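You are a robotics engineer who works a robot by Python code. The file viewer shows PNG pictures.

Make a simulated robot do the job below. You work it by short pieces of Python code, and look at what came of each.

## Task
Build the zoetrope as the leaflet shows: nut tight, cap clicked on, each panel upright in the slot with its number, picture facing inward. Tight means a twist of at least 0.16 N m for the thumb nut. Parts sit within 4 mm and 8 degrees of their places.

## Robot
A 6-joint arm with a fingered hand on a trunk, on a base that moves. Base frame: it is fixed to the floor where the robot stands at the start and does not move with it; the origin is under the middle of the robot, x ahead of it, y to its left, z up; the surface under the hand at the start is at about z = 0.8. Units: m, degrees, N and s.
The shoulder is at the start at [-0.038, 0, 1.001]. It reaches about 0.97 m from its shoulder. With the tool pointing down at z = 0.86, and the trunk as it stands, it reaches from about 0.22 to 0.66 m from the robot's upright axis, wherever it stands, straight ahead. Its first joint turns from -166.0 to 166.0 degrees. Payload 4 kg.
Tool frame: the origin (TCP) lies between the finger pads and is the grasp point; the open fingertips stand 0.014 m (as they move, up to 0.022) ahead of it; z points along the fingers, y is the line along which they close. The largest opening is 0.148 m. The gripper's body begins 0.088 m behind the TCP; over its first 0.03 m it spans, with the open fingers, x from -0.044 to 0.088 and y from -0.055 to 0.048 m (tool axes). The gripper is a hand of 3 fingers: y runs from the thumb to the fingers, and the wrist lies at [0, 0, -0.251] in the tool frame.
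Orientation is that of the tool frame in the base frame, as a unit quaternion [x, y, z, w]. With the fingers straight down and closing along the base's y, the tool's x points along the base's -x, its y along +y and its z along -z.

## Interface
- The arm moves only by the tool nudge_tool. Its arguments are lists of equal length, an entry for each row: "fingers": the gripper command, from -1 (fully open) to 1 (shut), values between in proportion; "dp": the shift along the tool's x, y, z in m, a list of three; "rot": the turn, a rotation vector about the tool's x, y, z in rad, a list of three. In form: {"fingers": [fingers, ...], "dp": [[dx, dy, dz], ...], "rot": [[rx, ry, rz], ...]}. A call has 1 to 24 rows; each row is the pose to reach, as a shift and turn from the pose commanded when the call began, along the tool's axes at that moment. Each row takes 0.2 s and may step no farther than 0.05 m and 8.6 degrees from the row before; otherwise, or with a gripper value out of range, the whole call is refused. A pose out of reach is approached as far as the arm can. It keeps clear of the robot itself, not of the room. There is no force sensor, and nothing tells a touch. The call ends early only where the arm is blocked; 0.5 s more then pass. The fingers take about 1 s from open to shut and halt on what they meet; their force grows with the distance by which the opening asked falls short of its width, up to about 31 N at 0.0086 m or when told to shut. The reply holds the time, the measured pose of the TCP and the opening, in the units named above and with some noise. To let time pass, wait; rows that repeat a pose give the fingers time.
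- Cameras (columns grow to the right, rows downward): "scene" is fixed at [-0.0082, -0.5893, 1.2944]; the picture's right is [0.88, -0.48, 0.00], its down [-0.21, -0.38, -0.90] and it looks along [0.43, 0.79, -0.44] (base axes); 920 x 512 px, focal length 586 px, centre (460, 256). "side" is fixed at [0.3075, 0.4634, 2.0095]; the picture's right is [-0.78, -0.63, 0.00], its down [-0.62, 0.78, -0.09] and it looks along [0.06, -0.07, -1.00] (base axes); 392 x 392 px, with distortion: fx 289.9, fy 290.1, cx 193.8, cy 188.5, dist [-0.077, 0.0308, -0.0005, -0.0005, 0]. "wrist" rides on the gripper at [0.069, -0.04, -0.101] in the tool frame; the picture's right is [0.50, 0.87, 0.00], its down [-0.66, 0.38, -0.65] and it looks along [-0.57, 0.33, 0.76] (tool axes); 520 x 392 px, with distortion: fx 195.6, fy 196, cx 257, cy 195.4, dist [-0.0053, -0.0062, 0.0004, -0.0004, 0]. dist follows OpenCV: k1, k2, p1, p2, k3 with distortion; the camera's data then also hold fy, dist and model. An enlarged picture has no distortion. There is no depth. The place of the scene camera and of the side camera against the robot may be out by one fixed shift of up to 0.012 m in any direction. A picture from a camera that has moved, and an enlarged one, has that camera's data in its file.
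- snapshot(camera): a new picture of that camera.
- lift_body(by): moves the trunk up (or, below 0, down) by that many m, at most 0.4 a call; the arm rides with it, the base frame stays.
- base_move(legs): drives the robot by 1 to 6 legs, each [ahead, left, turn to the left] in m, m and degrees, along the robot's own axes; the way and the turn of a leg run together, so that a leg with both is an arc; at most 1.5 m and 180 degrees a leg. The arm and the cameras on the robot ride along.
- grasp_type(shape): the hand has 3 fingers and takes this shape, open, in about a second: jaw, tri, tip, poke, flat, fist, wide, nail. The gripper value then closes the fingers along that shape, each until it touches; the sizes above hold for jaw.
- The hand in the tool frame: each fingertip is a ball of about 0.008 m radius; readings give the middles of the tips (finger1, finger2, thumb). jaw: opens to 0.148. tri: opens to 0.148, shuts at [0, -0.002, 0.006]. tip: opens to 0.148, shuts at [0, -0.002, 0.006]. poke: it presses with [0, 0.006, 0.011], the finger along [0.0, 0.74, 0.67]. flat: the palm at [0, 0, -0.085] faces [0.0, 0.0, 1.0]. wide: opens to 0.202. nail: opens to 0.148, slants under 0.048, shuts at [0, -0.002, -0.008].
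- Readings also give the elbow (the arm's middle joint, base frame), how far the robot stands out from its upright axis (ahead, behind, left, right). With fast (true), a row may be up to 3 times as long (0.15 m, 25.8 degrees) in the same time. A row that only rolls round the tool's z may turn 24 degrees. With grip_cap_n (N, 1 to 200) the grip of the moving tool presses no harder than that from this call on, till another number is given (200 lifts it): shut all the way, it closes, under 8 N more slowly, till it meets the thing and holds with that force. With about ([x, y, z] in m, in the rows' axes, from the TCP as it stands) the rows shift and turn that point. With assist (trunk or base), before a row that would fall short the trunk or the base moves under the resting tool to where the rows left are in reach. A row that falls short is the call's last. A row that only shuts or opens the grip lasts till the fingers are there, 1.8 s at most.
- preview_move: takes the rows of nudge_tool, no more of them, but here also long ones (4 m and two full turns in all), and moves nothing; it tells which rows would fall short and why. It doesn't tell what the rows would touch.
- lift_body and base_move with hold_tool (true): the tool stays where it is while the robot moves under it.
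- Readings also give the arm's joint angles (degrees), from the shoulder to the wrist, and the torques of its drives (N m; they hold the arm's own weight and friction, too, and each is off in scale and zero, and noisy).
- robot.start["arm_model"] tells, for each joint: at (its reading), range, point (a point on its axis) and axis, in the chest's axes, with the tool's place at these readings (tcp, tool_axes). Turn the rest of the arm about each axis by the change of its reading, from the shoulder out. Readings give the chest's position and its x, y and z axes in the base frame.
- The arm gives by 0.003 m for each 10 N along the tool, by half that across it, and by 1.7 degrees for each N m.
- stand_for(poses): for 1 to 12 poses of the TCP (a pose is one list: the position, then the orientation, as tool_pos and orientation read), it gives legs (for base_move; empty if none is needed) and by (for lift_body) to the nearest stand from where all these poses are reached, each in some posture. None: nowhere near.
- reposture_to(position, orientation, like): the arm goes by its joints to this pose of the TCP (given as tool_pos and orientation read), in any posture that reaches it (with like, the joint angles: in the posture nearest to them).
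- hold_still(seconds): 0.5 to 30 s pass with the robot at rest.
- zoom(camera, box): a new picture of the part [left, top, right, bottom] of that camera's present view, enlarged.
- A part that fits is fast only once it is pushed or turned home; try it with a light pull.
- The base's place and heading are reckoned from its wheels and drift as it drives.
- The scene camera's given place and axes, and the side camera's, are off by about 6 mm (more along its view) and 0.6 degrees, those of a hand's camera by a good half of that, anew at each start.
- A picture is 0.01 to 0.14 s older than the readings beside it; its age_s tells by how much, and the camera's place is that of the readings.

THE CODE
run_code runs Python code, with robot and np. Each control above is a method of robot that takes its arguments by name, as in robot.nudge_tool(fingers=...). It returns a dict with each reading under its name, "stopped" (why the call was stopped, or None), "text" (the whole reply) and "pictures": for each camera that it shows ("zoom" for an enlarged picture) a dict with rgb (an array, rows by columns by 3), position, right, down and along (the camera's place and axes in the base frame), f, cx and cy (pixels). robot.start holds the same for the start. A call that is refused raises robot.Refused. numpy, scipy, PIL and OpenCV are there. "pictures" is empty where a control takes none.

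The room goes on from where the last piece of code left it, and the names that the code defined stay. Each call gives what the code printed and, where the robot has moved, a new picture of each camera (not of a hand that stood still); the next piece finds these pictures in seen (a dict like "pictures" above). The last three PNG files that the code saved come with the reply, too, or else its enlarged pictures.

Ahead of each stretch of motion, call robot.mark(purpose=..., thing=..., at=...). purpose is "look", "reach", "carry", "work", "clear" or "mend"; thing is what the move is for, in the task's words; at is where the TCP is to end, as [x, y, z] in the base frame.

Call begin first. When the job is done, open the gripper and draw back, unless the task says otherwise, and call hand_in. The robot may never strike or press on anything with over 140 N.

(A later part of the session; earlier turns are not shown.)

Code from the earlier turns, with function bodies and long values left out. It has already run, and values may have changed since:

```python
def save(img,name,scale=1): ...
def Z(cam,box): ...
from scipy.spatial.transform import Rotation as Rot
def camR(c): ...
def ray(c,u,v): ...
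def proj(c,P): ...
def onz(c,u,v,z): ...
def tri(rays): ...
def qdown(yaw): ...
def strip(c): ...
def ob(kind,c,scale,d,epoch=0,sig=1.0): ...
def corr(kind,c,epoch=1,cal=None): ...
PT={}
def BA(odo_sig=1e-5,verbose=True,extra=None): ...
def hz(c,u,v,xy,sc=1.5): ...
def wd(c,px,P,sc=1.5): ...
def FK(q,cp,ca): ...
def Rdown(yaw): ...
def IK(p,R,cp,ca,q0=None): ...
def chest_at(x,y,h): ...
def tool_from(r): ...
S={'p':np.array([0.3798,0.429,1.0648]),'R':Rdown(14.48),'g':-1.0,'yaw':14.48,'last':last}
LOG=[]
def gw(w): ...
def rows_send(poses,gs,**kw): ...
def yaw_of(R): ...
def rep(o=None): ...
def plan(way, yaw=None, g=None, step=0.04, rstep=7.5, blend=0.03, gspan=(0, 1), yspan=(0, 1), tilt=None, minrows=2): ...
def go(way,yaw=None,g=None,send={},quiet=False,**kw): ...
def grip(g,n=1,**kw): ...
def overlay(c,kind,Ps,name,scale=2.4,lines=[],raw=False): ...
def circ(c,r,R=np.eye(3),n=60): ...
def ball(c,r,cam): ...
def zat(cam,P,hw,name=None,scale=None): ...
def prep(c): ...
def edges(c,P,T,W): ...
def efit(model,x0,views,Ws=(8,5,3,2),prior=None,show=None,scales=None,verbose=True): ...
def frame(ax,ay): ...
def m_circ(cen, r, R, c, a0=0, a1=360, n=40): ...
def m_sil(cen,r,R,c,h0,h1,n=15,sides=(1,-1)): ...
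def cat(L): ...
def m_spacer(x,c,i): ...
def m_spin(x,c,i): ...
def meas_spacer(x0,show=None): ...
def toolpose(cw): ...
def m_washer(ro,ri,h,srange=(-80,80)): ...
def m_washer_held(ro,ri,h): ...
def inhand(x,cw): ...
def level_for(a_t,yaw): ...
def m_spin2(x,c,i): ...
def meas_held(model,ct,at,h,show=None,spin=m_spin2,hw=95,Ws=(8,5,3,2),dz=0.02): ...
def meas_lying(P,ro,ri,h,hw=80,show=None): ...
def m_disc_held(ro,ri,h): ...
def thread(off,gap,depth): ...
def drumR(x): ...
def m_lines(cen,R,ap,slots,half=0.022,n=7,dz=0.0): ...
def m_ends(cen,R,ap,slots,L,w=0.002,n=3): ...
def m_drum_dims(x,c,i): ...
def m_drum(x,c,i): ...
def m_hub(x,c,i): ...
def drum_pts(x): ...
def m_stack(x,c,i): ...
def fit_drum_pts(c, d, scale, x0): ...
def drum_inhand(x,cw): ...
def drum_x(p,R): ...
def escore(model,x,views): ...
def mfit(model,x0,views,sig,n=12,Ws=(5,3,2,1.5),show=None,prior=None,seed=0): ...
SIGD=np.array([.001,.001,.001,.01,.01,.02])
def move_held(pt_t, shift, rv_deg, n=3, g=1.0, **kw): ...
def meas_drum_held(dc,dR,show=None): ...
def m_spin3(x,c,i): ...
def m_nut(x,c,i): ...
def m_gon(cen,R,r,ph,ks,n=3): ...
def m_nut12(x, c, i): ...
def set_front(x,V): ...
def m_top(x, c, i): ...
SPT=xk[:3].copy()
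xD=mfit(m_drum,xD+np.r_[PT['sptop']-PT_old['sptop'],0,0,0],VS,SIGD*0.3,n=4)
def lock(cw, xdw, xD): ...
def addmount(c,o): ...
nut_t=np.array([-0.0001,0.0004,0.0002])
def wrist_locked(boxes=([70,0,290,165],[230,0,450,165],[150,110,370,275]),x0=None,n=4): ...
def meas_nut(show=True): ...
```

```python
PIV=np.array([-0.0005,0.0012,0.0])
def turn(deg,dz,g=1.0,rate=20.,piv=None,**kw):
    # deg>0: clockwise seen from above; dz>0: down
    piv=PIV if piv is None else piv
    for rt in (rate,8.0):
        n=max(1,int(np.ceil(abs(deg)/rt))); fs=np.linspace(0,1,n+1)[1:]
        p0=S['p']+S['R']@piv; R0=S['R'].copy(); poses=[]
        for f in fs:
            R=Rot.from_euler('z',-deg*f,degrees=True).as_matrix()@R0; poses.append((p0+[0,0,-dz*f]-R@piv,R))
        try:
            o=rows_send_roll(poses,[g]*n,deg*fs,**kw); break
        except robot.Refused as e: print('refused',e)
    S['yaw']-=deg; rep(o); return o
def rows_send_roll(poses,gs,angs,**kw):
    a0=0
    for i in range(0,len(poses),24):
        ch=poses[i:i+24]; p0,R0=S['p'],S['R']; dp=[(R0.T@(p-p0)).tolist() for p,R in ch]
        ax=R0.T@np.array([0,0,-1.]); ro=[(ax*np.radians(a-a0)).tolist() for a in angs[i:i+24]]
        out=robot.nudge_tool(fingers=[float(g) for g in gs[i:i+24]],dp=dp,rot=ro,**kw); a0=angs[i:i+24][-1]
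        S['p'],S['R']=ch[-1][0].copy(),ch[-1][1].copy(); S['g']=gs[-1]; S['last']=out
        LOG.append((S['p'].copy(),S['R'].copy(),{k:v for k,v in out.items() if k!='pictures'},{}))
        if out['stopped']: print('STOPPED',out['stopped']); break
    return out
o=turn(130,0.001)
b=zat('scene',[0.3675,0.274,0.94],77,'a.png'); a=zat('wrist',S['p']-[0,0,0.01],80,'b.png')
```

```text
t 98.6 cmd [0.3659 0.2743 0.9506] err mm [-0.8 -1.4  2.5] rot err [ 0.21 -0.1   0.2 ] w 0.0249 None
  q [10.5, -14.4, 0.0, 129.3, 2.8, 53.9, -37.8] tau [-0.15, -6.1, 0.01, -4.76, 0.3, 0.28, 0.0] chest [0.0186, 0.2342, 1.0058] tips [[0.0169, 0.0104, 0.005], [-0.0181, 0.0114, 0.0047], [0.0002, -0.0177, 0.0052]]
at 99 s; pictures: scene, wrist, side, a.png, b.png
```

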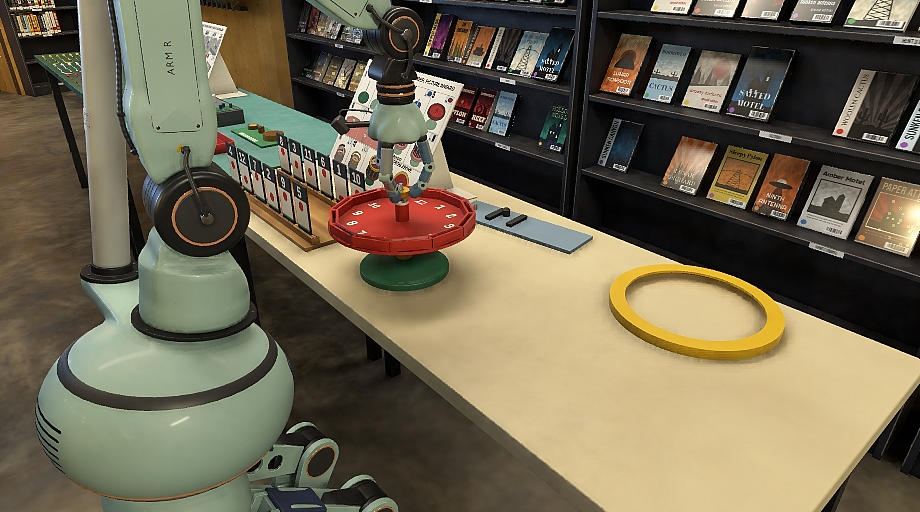

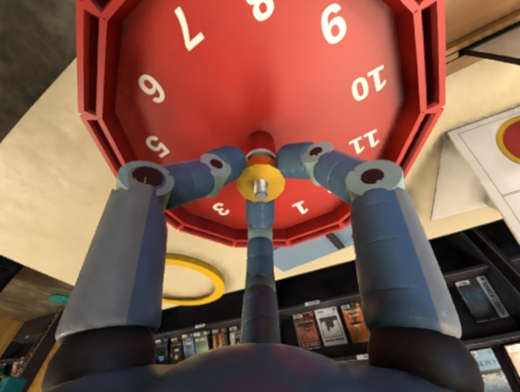

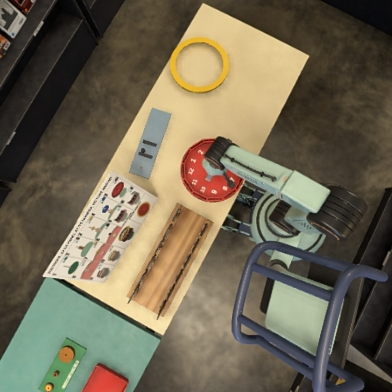

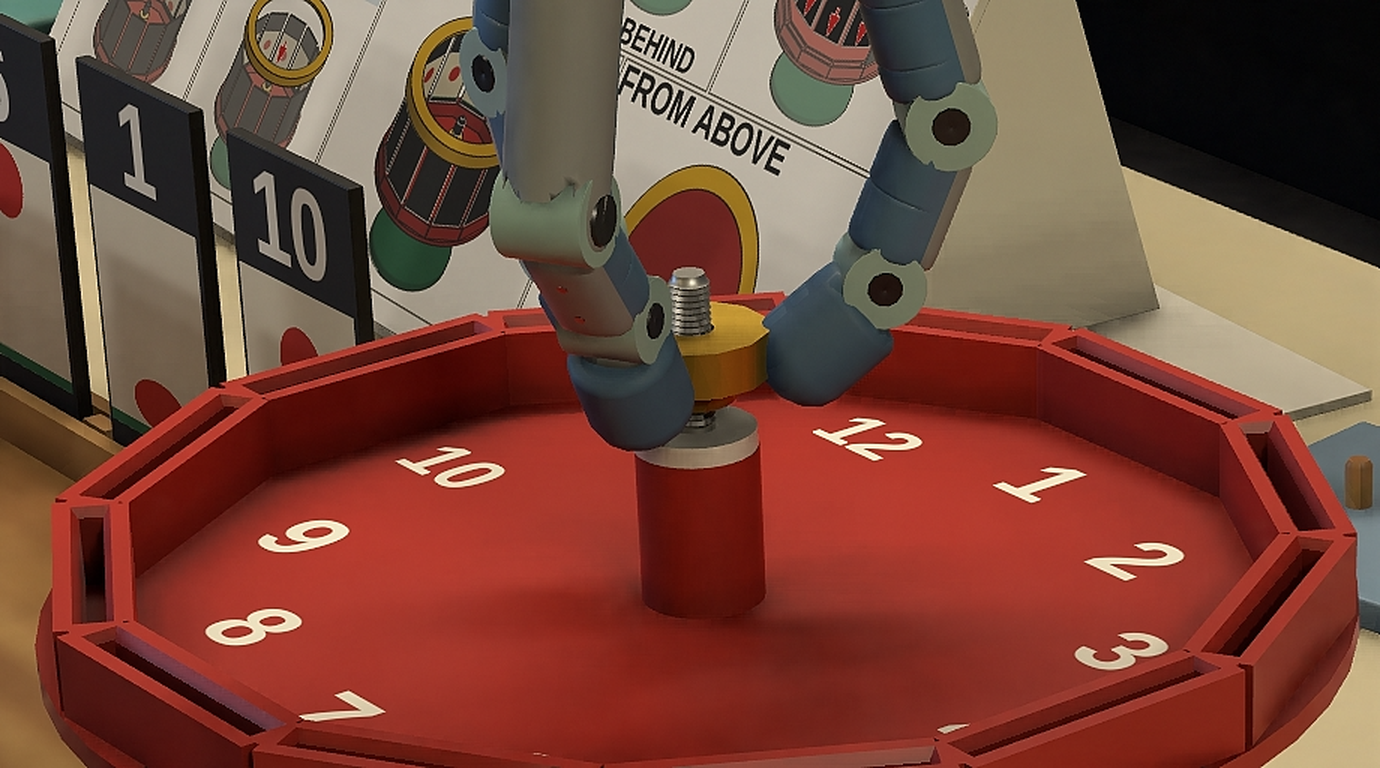

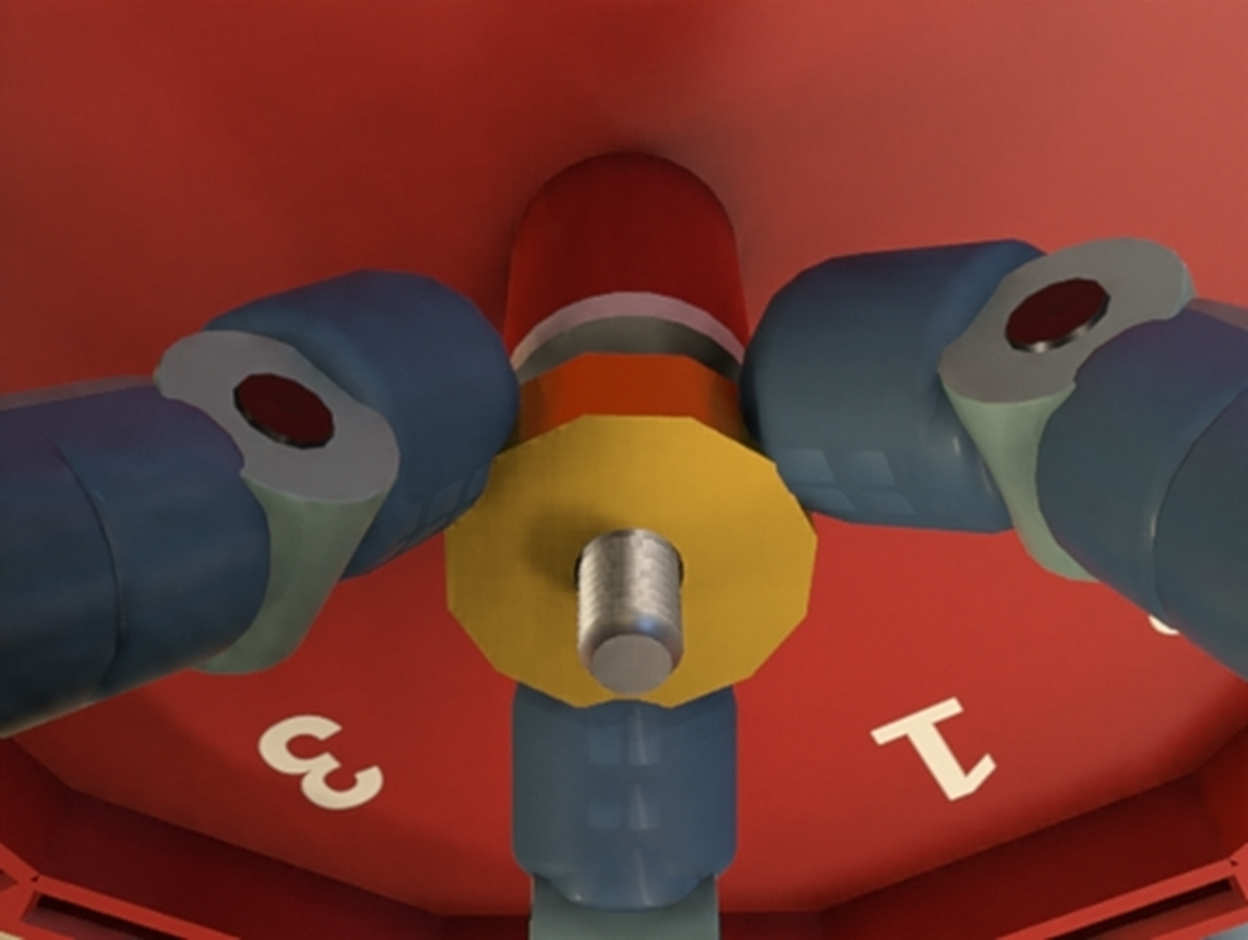

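```python
def m_nutsp(x,c,i):  # x: nut top centre (3), flat azimuth, protrusion
    I=np.eye(3); cen=x[:3]
    return cat([m_gon(cen,I,0.0143,x[3],range(12)),m_circ(cen+[0,0,x[4]],0.0029,I,c,n=30),m_circ(cen,0.0043,I,c,-70,70,10)])
def protr(pr0,a=None,show=None):
    a=a or zat('wrist',S['p']-[0,0,0.005],70); cw=corr('wrist',a); pt,Rt=toolpose(cw)
    x0=np.r_[pt+Rt@nut_t,np.radians(S['yaw']+207.2),pr0]
    x=mfit(m_nutsp,x0,[cw],np.array([.0004,.0004,.0006,.03,.0008]),n=8,Ws=(8,5,3,2),show=[show] if show else None,prior=np.array([1,1,.002,1,1]))
    print('protrusion mm',round(x[4]*1000,2),'nut in tool',Rt.T@(x[:3]-pt)*1000,'flat az - yaw',round(np.degrees(x[3])-S['yaw'],1)); return x
x1=protr(0.011,a)
o=turn(195,0.0005)
x2=protr(x1[4]+0.0007,show='b.png'); b=zat('scene',[0.3675,0.274,0.94],77,'a.png')
```

```text
score 61.1 fit: n [71] med 0.16 inl 0.96
protrusion mm 10.92 nut in tool [ 0.9336 -0.0339 -1.7225] flat az - yaw 208.4
t 101.2 cmd [0.3684 0.2748 0.9501] err mm [-1.1 -0.1  1.1] rot err [-0.16 -0.04  0.42] w 0.0257 None
  q [10.2, -13.8, 0.0, 128.9, 2.3, 53.7, 157.7] tau [-0.22, -5.83, 0.3, -3.93, -0.2, 0.87, -0.01] chest [0.0188, 0.2344, 1.0059] tips [[0.0169, 0.0104, 0.005], [-0.0163, 0.0097, 0.0053], [0.0002, -0.0177, 0.0052]]
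score 64.3 fit: n [72] med 0.2 inl 1.0
protrusion mm 11.64 nut in tool [ 1.0917 -0.4049 -1.7747] flat az - yaw 207.8
at 101 s; pictures: scene, wrist, side, b.png, a.png
```

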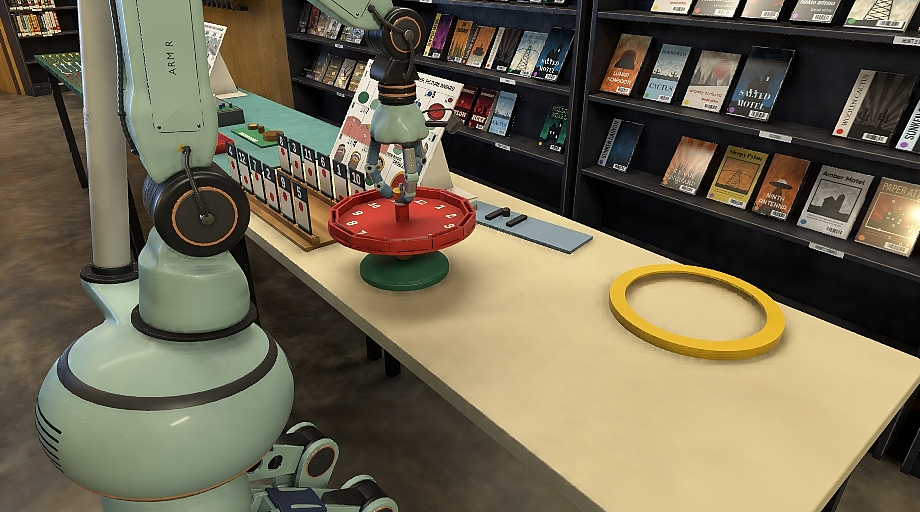

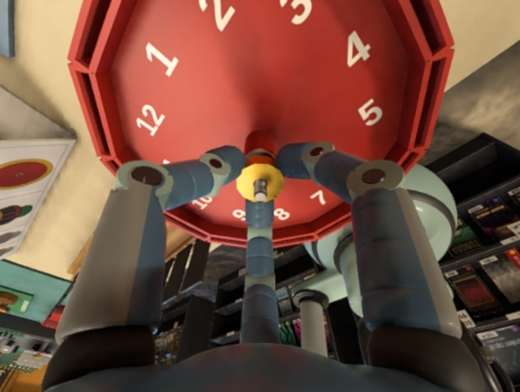

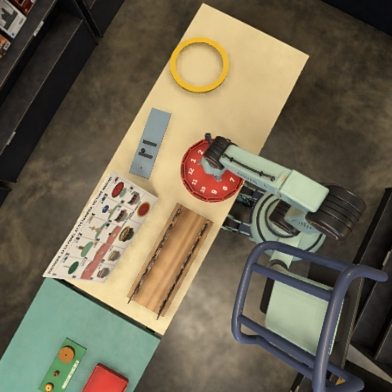

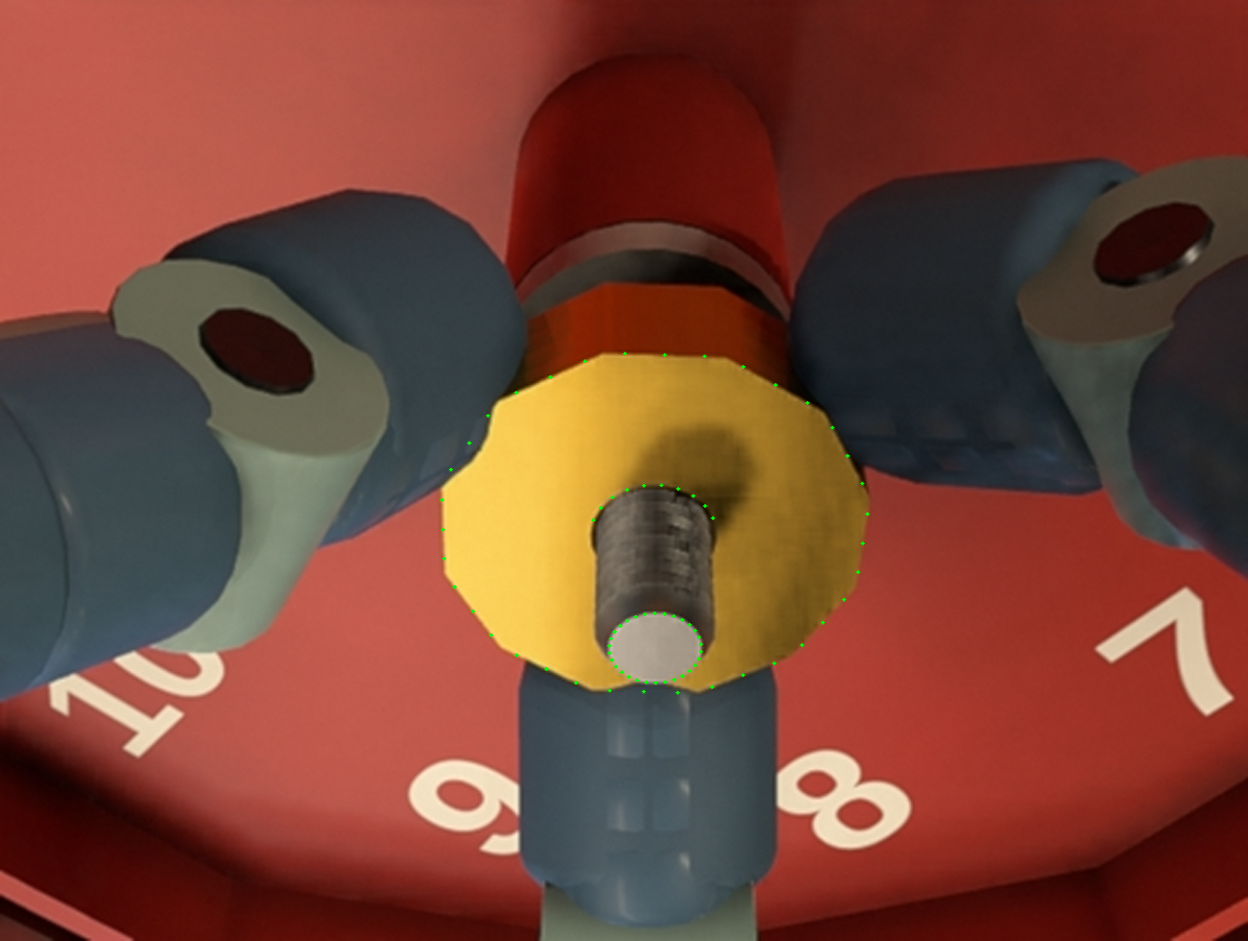

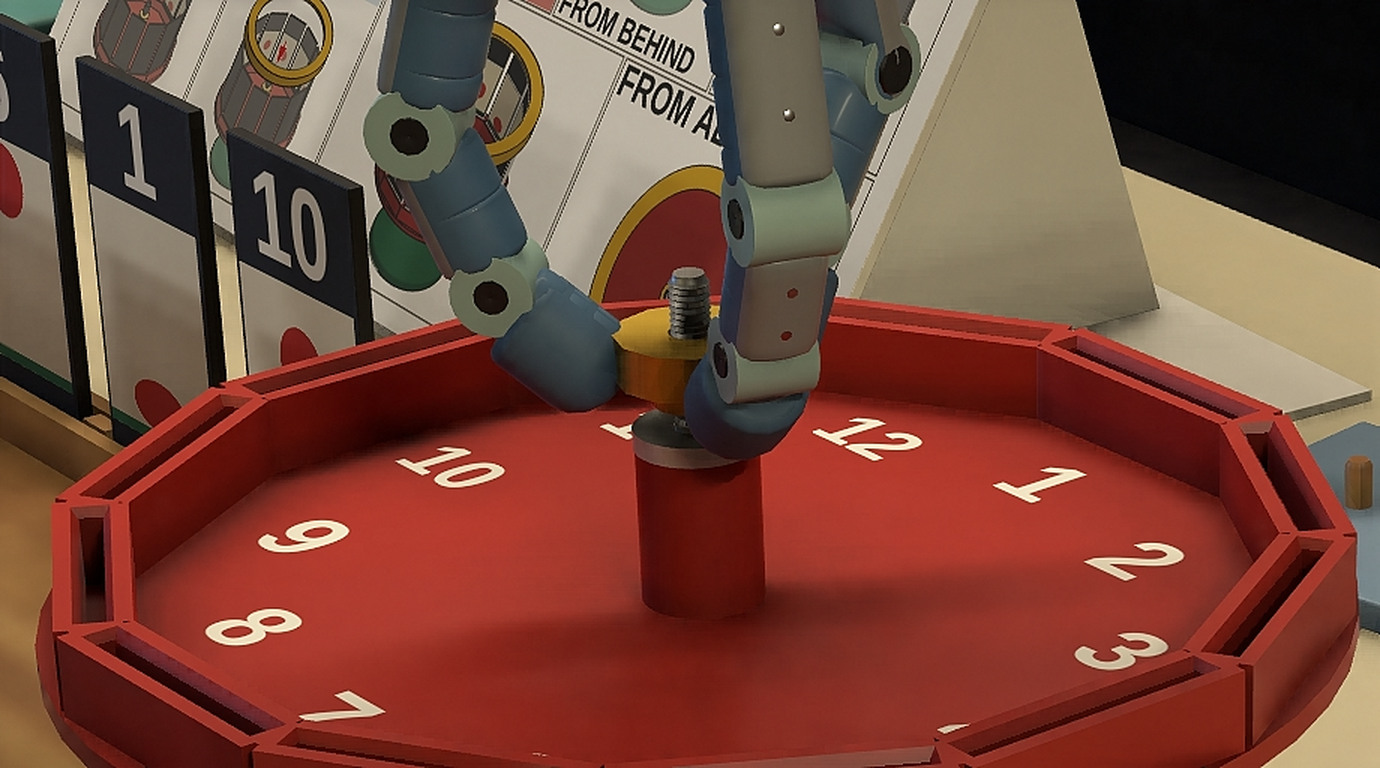

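```python
def rewind(deg,dz,shift=(0,0),cap=14):
    n=int(np.ceil(deg/23.5)); p0=S['p']+S['R']@PIV; R0=S['R'].copy(); go_=gw(0.042)
    poses=[(S['p'].copy(),R0)]; angs=[0]; gs=[go_]
    for f in np.linspace(0,1,n+1)[1:]:
        R=Rot.from_euler('z',deg*f,degrees=True).as_matrix()@R0; poses.append((p0+np.r_[np.array(shift)*f,dz*f]-R@PIV,R)); angs.append(-deg*f); gs.append(go_)
    poses.append(poses[-1]); angs.append(angs[-1]); gs.append(1.0)
    o=rows_send_roll(poses,gs,np.array(angs),grip_cap_n=cap); S['yaw']+=deg; rep(o); return o
pr=x2[4]
for k in range(3):
    rewind(326 if k==0 else 330,0.0013 if k==0 else 0.00085,(0.0007,0) if k==0 else (0,0))
    o=turn(330,0.002,rate=22.1)
    x=protr(pr+0.00115); pr=x[4]
    if pr>0.0156 or abs(o['joint torques'][6])>0.15: break
b=zat('scene',[0.3675,0.274,0.94],77,'a.png'); a=zat('wrist',S['p']-[0,0,0.005],70,'b.png')
```

```text
t 106.7 cmd [0.3689 0.274  0.9514] err mm [-2.5 -1.7 -0.5] rot err [-0.24  0.1   0.08] w 0.0248 None
  q [10.4, -13.7, 0.0, 129.0, 2.3, 53.8, -168.1] tau [-0.07, -8.27, -0.12, -7.77, 0.06, -0.37, -0.02] chest [0.0186, 0.2342, 1.0058] tips [[0.0168, 0.0083, 0.0074], [-0.0183, 0.0097, 0.0069], [0.0002, -0.0184, 0.0051]]
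t 110.2 cmd [0.3691 0.2747 0.9494] err mm [-0.2 -0.6  0.9] rot err [-0.03  0.16 -0.06] w 0.0246 None
  q [10.4, -13.5, 0.0, 129.0, 2.4, 53.5, 161.9] tau [-0.05, -7.55, -0.1, -6.87, 0.01, 0.2, -0.01] chest [0.0187, 0.2343, 1.0058] tips [[0.0168, 0.0083, 0.0074], [-0.0183, 0.0097, 0.0069], [0.0002, -0.0184, 0.0051]]
score 63.3 fit: n [72] med 0.18 inl 1.0
protrusion mm 12.68 nut in tool [ 0.3441 -0.6667 -3.2147] flat az - yaw 213.4
t 115.7 cmd [0.3689 0.274  0.9503] err mm [ 0.2  0.1 -0.2] rot err [0.01 0.16 0.08] w 0.0231 None
  q [10.4, -13.5, 0.0, 129.0, 2.6, 53.6, -168.5] tau [0.27, -8.34, -0.12, -6.46, -0.34, 0.02, -0.01] chest [0.0188, 0.2345, 1.0058] tips [[0.0164, 0.0096, 0.0048], [-0.0183, 0.0097, 0.0069], [0.0006, -0.0175, 0.0059]]
t 119.1 cmd [0.3691 0.2747 0.9483] err mm [-1.5 -0.7  0.4] rot err [ 0.22 -0.29  0.1 ] w 0.0231 None
  q [10.4, -13.6, 0.0, 129.4, 2.7, 52.9, 161.6] tau [1.59, -8.44, -0.34, -6.82, -0.77, -0.35, -0.01] chest [0.0185, 0.2346, 1.0058] tips [[0.0164, 0.0096, 0.0048], [-0.0173, 0.0088, 0.005], [0.0006, -0.0175, 0.0059]]
score 64.3 fit: n [73] med 0.18 inl 1.0
protrusion mm 13.9 nut in tool [ 1.6909 -0.1687 -3.1147] flat az - yaw 215.3
t 124.6 cmd [0.3689 0.274  0.9491] err mm [-0.9 -0.8 -1.3] rot err [ 0.16 -0.01  0.08] w 0.0231 None
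  q [10.6, -13.4, 0.0, 129.2, 2.8, 53.2, -168.5] tau [-0.21, -7.99, -0.07, -6.74, 0.07, -0.17, -0.03] chest [0.0186, 0.2342, 1.0058] tips [[0.0179, 0.0102, 0.0062], [-0.0176, 0.0116, 0.0056], [0.0006, -0.0175, 0.0059]]
t 128.1 cmd [0.3691 0.2747 0.9471] err mm [ 0.2 -1.  -1.1] rot err [-0.16 -0.03 -0.06] w 0.0246 None
  q [10.1, -13.4, 0.0, 129.4, 2.3, 52.8, 162.3] tau [-0.69, -8.64, -0.03, -6.75, 0.14, -0.19, -0.04] chest [0.0188, 0.2342, 1.0058] tips [[0.0171, 0.0101, 0.005], [-0.017, 0.0115, 0.005], [-0.0002, -0.0182, 0.0047]]
score 64.3 fit: n [71] med 0.16 inl 0.99
protrusion mm 15.0 nut in tool [ 1.1688 -0.3489 -3.6719] flat az - yaw 215.2
at 128 s; pictures: scene, wrist, side, a.png, b.png
```

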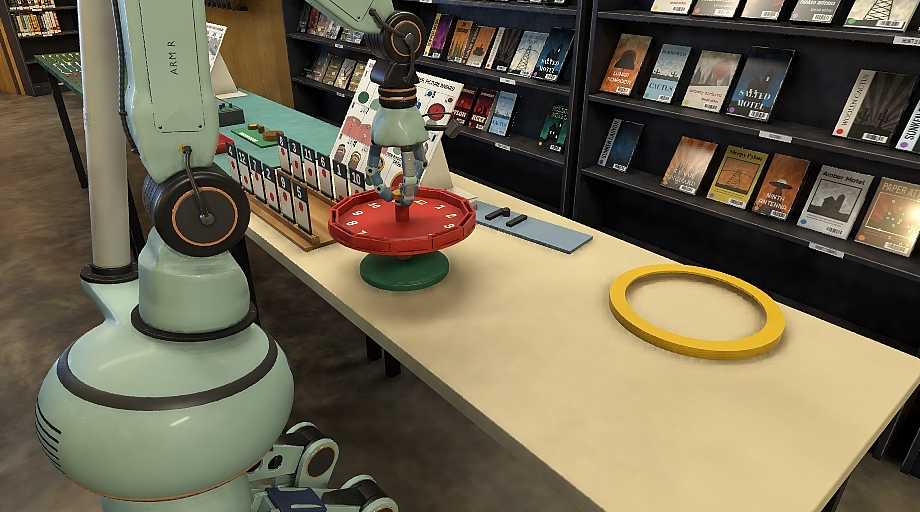

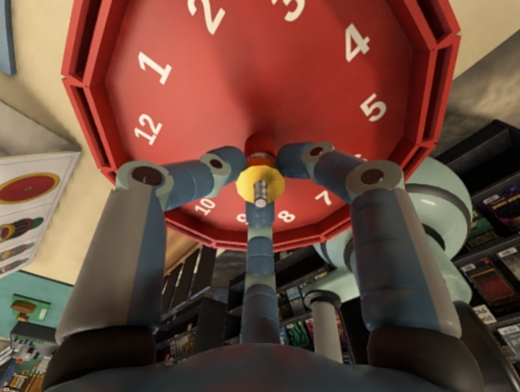

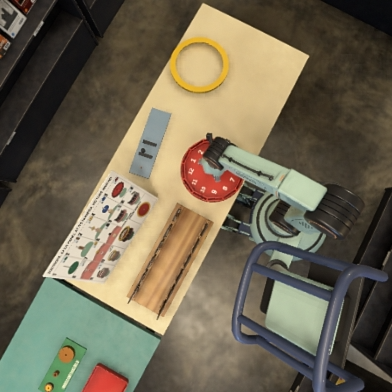

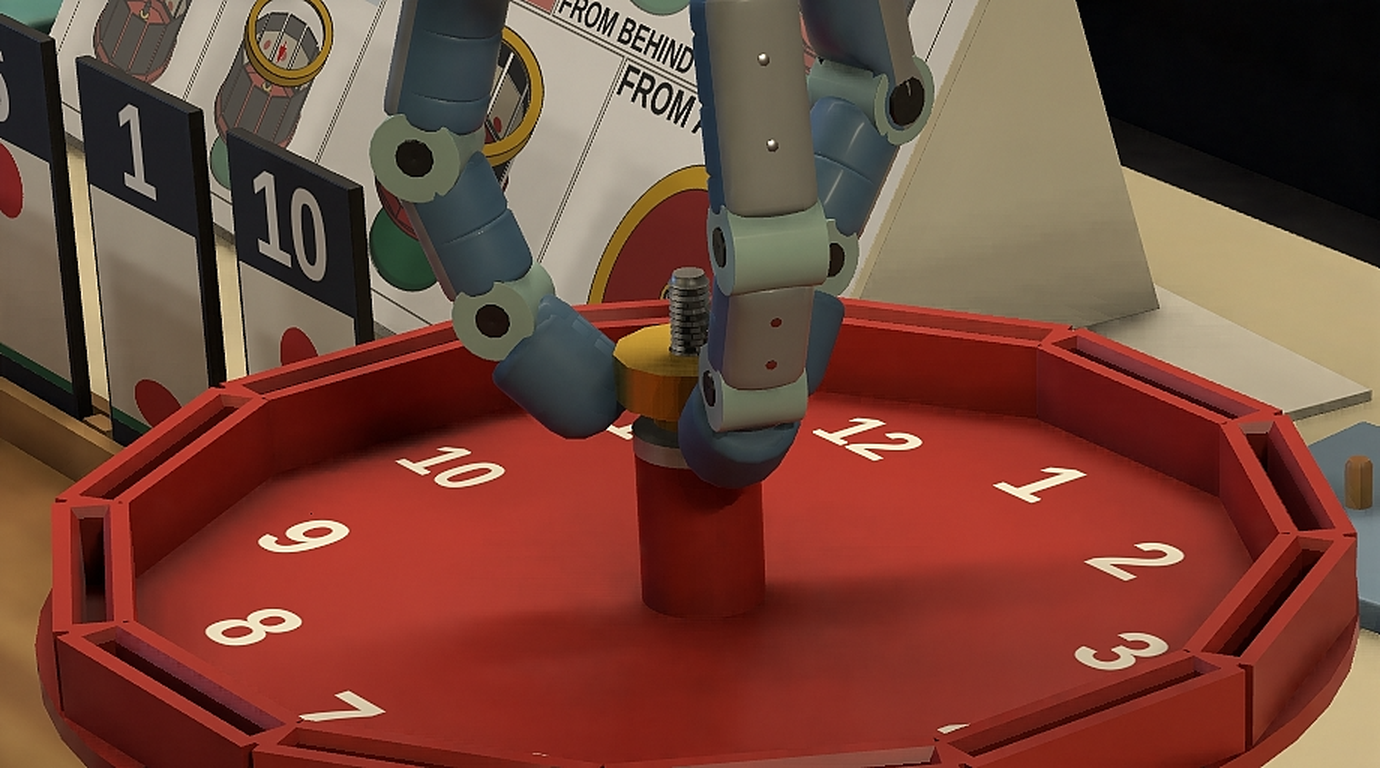

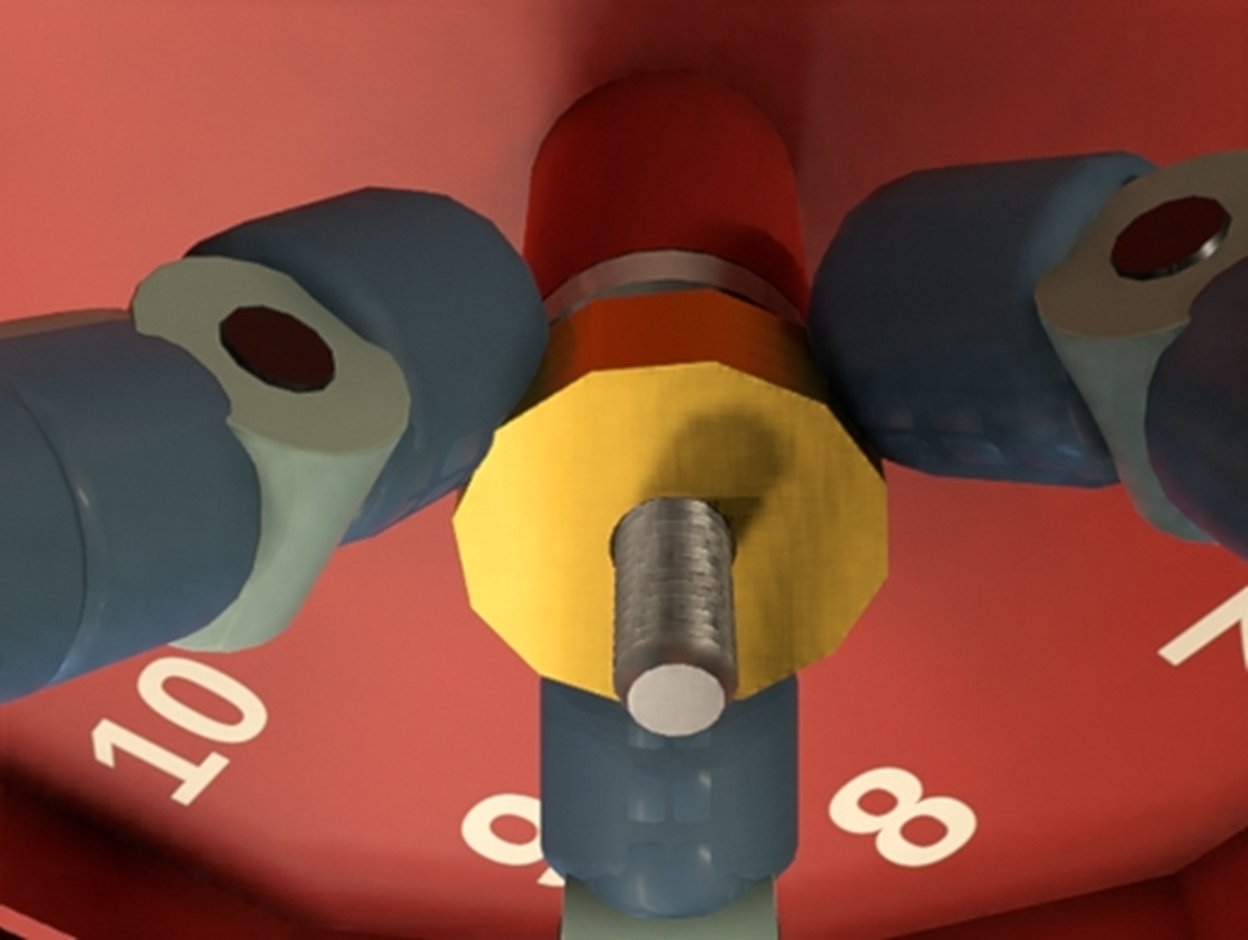

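```python
rewind(330,0.0022)
o=turn(240,0.0018,rate=22.1)
x=protr(pr+0.0008); pr=x[4]
b=zat('scene',[0.3675,0.274,0.94],77); save(b['rgb'][140:370,260:660],'a.png',3.4)
```

```text
t 133.8 cmd [0.3689 0.274  0.9493] err mm [-1.3 -0.6 -0.5] rot err [-0.16  0.01  0.08] w 0.0246 None
  q [10.3, -13.6, 0.0, 129.2, 2.3, 53.3, -168.2] tau [-0.25, -8.28, -0.12, -6.49, 0.15, 0.11, -0.03] chest [0.0188, 0.2342, 1.0058] tips [[0.0172, 0.0087, 0.0044], [-0.018, 0.0098, 0.0062], [0.0006, -0.0193, 0.0045]]
t 136.7 cmd [0.3678 0.276  0.9475] err mm [ 2.7 -1.   0.4] rot err [ 0.02 -0.11  0.56] w 0.0233 None
  q [10.0, -13.3, 0.0, 129.1, 2.6, 52.8, 71.3] tau [0.63, -7.78, 0.09, -2.14, -0.17, 2.82, 0.51] chest [0.0202, 0.2359, 1.0065] tips [[0.0143, 0.0046, 0.0035], [-0.0076, 0.0187, 0.0034], [0.0008, -0.0197, 0.0055]]
score 16.8 fit: n [23] med 0.13 inl 0.89
protrusion mm 17.77 nut in tool [-1.7102  1.2191  5.3626] flat az - yaw 198.0
at 137 s; pictures: scene, wrist, side, a.png
```

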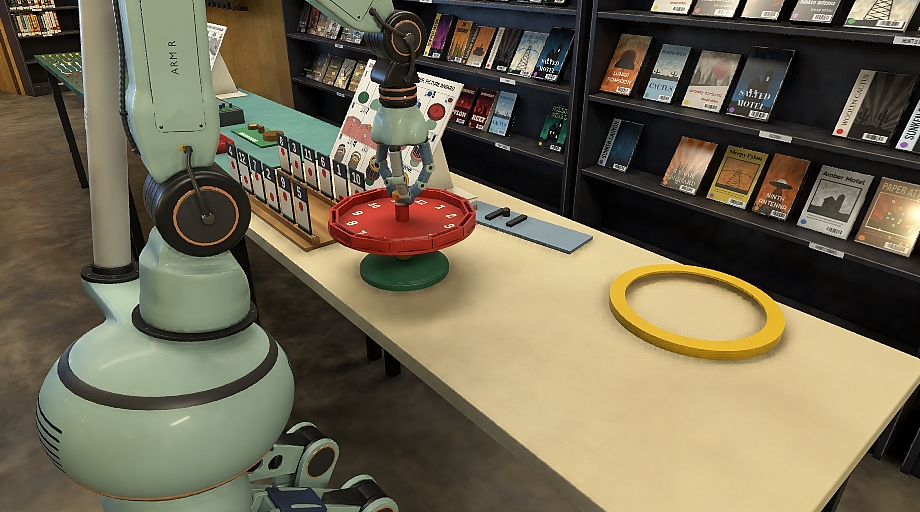

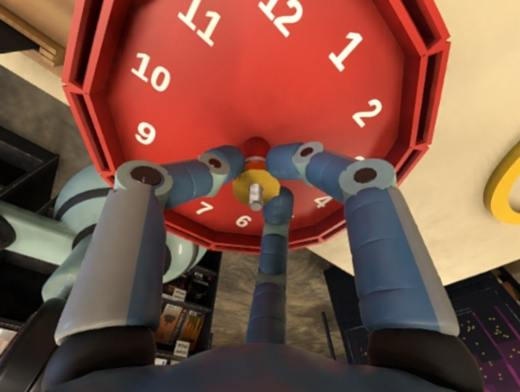

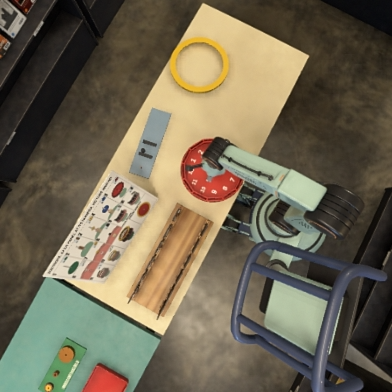

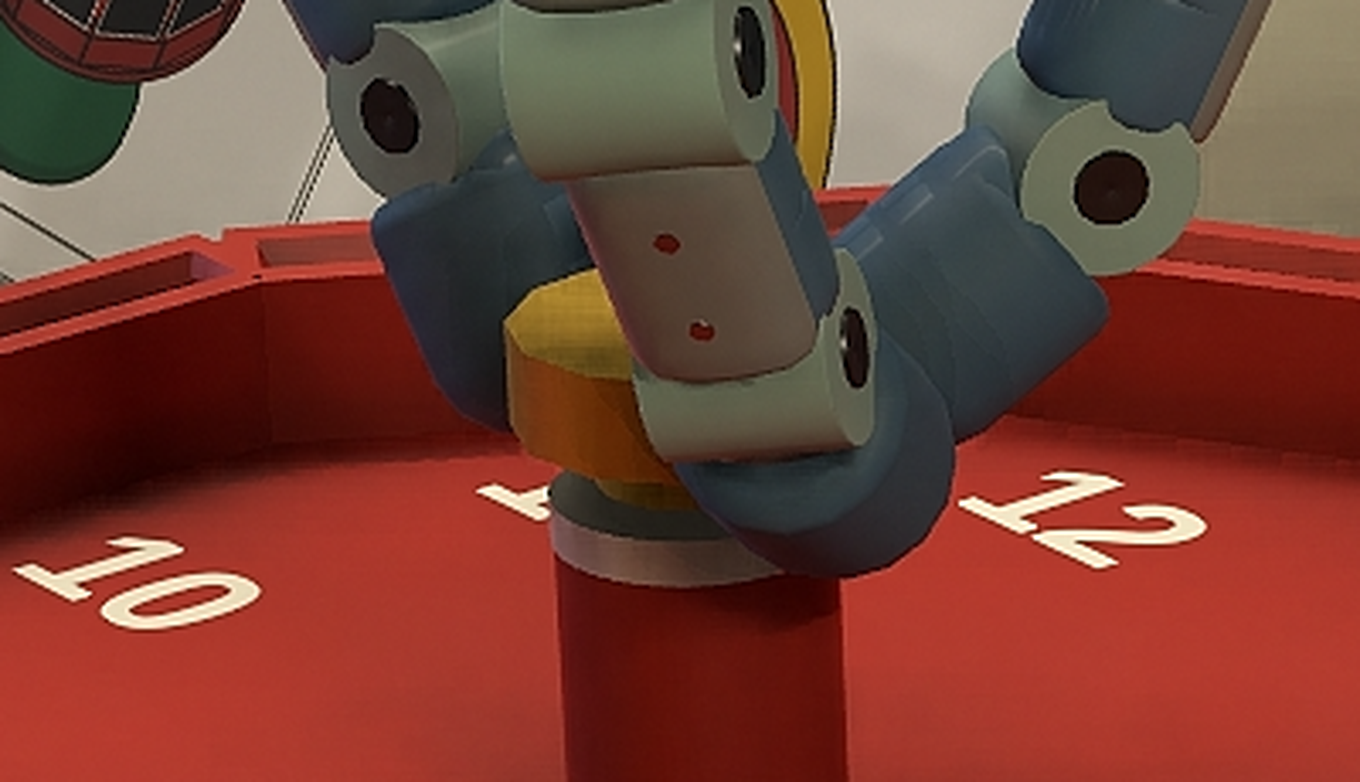

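```python
robot.mark(purpose='clear',thing='thumb nut',at=[S['p'][0],S['p'][1],1.0])
o=grip(gw(0.05))
x=protr(0.0157,show='b.png')
b=zat('scene',[0.3675,0.274,0.94],77); save(b['rgb'][140:370,260:660],'a.png',3.4)
VS=[corr('scene',zat('scene',[0.3666,0.273,0.90],100)),corr('side',zat('side',[0.3666,0.273,0.915],42))]
xD2=mfit(m_drum,xD,VS,SIGD*0.3,n=4); print(xD2,xD)
```

```text
t 138.1 cmd [0.3678 0.276  0.9475] err mm [-1.4 -0.3 -0.2] rot err [0.09 0.13 0.2 ] w 0.0499 None
  q [10.0, -13.5, 0.0, 129.4, 2.5, 53.1, 72.0] tau [-0.03, -7.71, 0.02, -6.5, 0.0, -0.03, -0.05] chest [0.0195, 0.2353, 1.0068] tips [[0.0298, 0.0168, 0.0058], [-0.029, 0.0175, 0.0055], [0.0011, -0.0335, 0.0055]]
score 65.0 fit: n [70] med 0.1 inl 0.99
protrusion mm 15.42 nut in tool [ 1.4357 -0.4838 -2.6967] flat az - yaw 206.9
score 554.9 fit: n [381, 320] med 0.28 inl 0.94
[0.3677 0.2742 0.9131 0.0001 0.0005 0.2066] [ 0.3677  0.2742  0.9131 -0.      0.0006  0.2072]
at 138 s; pictures: scene, wrist, side, b.png, a.png
```

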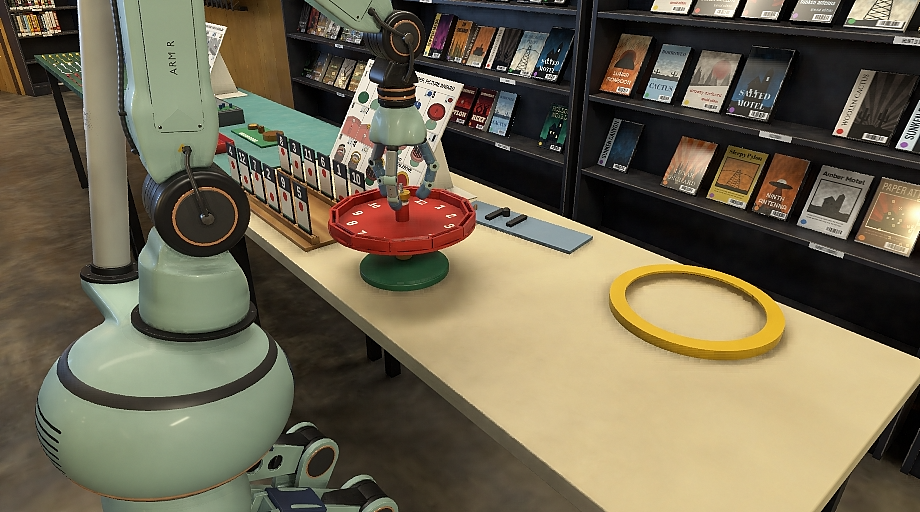

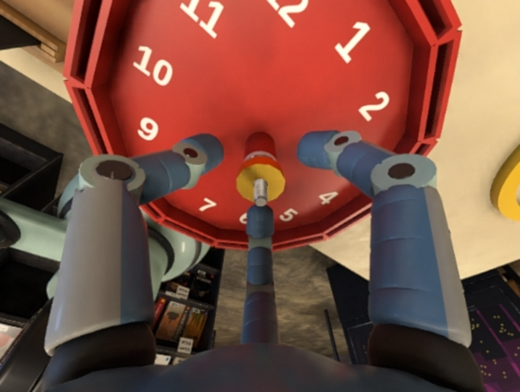

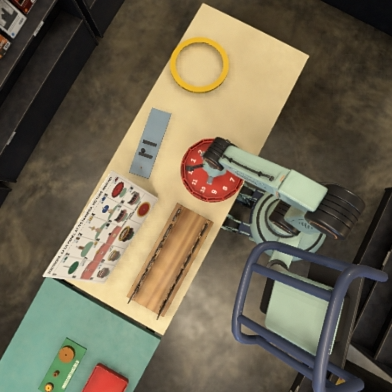

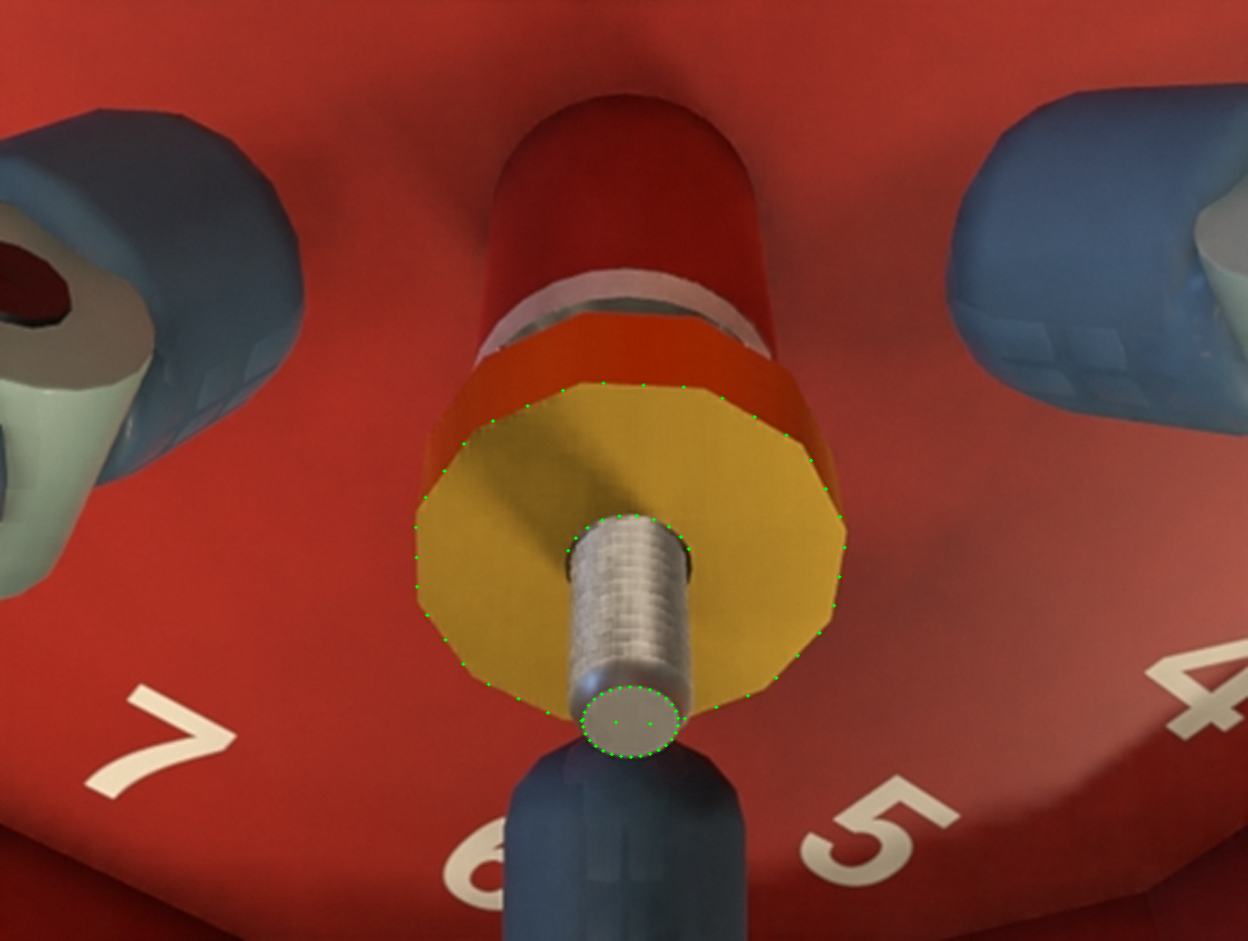

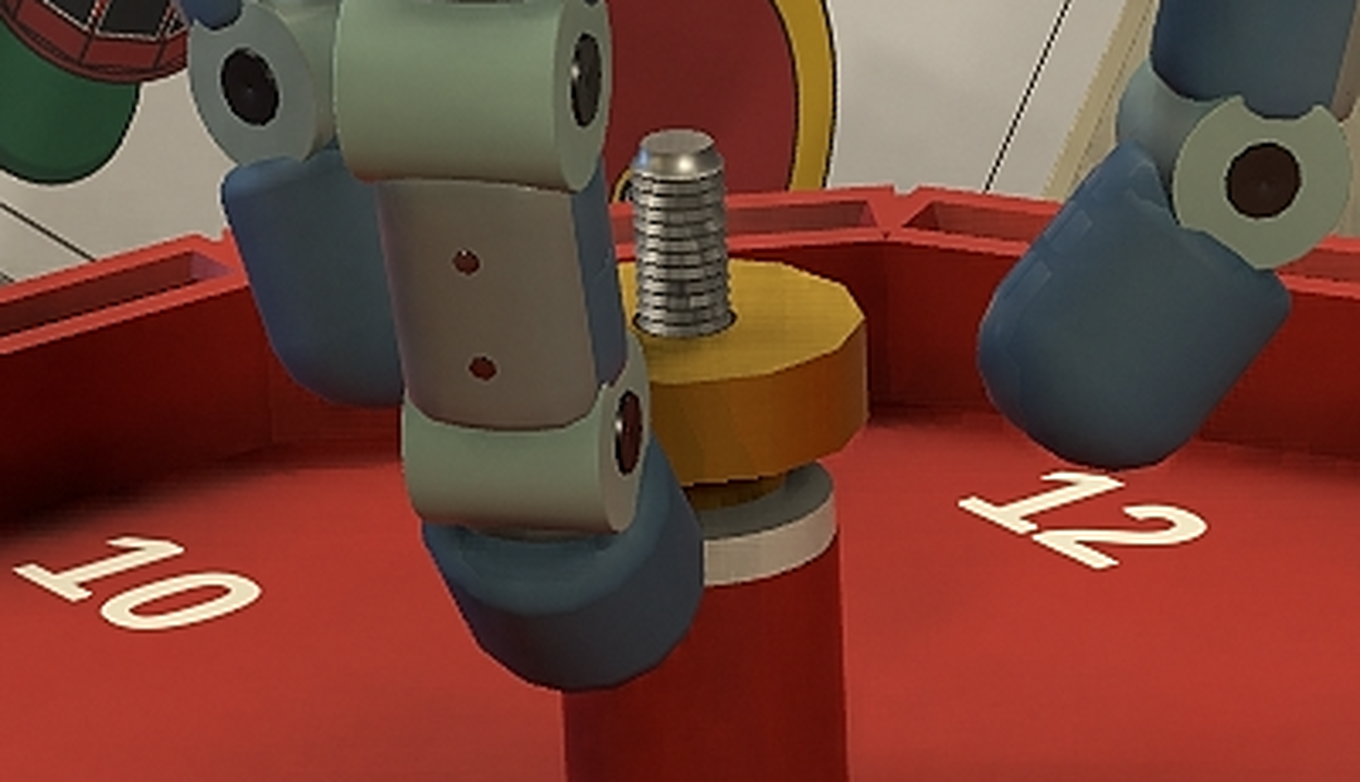

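```python
cap=PT['cap']; s_=corr('scene',zat('scene',cap,77)); t_=corr('side',zat('side',cap,33))
def m_cap(x,c,i):  # x[:3]: centre of the top; x[5..]: r, top r, cone height, total height
    R=frame(x[3],x[4]); cen=x[:3]; r,rt,hc,H=CAPD if len(x)==5 else x[5:9]; z=R[:,2]
    L=[m_circ(cen,rt,R,c,n=16),m_circ(cen-z*hc,r,R,c,-90,90,16),m_circ(cen-z*H,r,R,c,-75,75,16),m_sil(cen,r,R,c,-H+0.001,-hc-0.001,8)]
    if c['rgb'].shape[1]<800: L.append(m_circ(cen-z*hc,r,R,c,100,260,14))
    return cat(L)
xc=mfit(m_cap,np.r_[cap,0,0,0.0085,0.004,0.0045,0.018],[s_,t_],np.r_[.0005,.0005,.0005,0,0,.0002,.0003,.0005,.0005],n=6,Ws=(4,3,2),prior=np.r_[1,1,1,1e-4,1e-4,1,1,1,1],show=['c.png',None]); print(xc); CAPD=xc[5:9].copy()
r=robot.grasp_type(shape='nail'); S['g']=-1.0; S['last']=r
t=xc[:3]+[-0.0015,0.0008,0]
robot.mark(purpose='reach',thing='cap',at=[t[0],t[1],0.815])
o=go([[S['p'][0],S['p'][1],1.01],[0.57,0.335,0.99],[t[0],t[1]-0.004,0.90],[t[0],t[1],0.845]],yaw=-99.6,g=gw(0.031),blend=[0.03,0.08,0.03],gspan=(0.2,0.6),yspan=(0.1,0.8))
a=zat('wrist',xc[:3],70); b=zat('scene',xc[:3]+[0,0,0.02],77,'b.png'); cw=corr('wrist',a)
x=mfit(m_cap,xc[:5],[cw],np.array([.001,.001,0,0,0]),n=8,prior=np.array([1,1,0.0005,1e-4,1e-4]),Ws=(12,8,5,3,2),show=['a.png']); pt,Rt=toolpose(cw); d=x[:3]-pt; print(x,d*1000,(pt-S['p'])*1000)
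```

```text
score 126.0 fit: n [62, 78] med 0.14 inl 0.99
[0.6561 0.3781 0.8239 0.     0.     0.0085 0.004  0.004  0.0181]
t 142.2 cmd [0.6546 0.3789 0.845 ] err mm [-3.   0.7  1.6] rot err [-0.15  0.17  0.19] w 0.0311 None
  q [1.8, 35.6, 0.0, 71.8, 0.3, 61.4, 22.0] tau [0.45, -22.93, 0.08, -6.46, 0.01, -0.05, -0.05] chest [0.0195, 0.2353, 1.0069] tips [[0.0178, 0.0098, -0.0091], [-0.0186, 0.0097, -0.0091], [-0.0001, -0.0262, -0.0079]]
score 62.1 fit: n [67] med 0.15 inl 1.0
[ 0.6557  0.3776  0.8253 -0.     -0.    ] [  1.336    0.3751 -20.1561] [-0.277  -1.6537  0.4886]
at 142 s; pictures: scene, wrist, side, c.png, b.png, a.png
```

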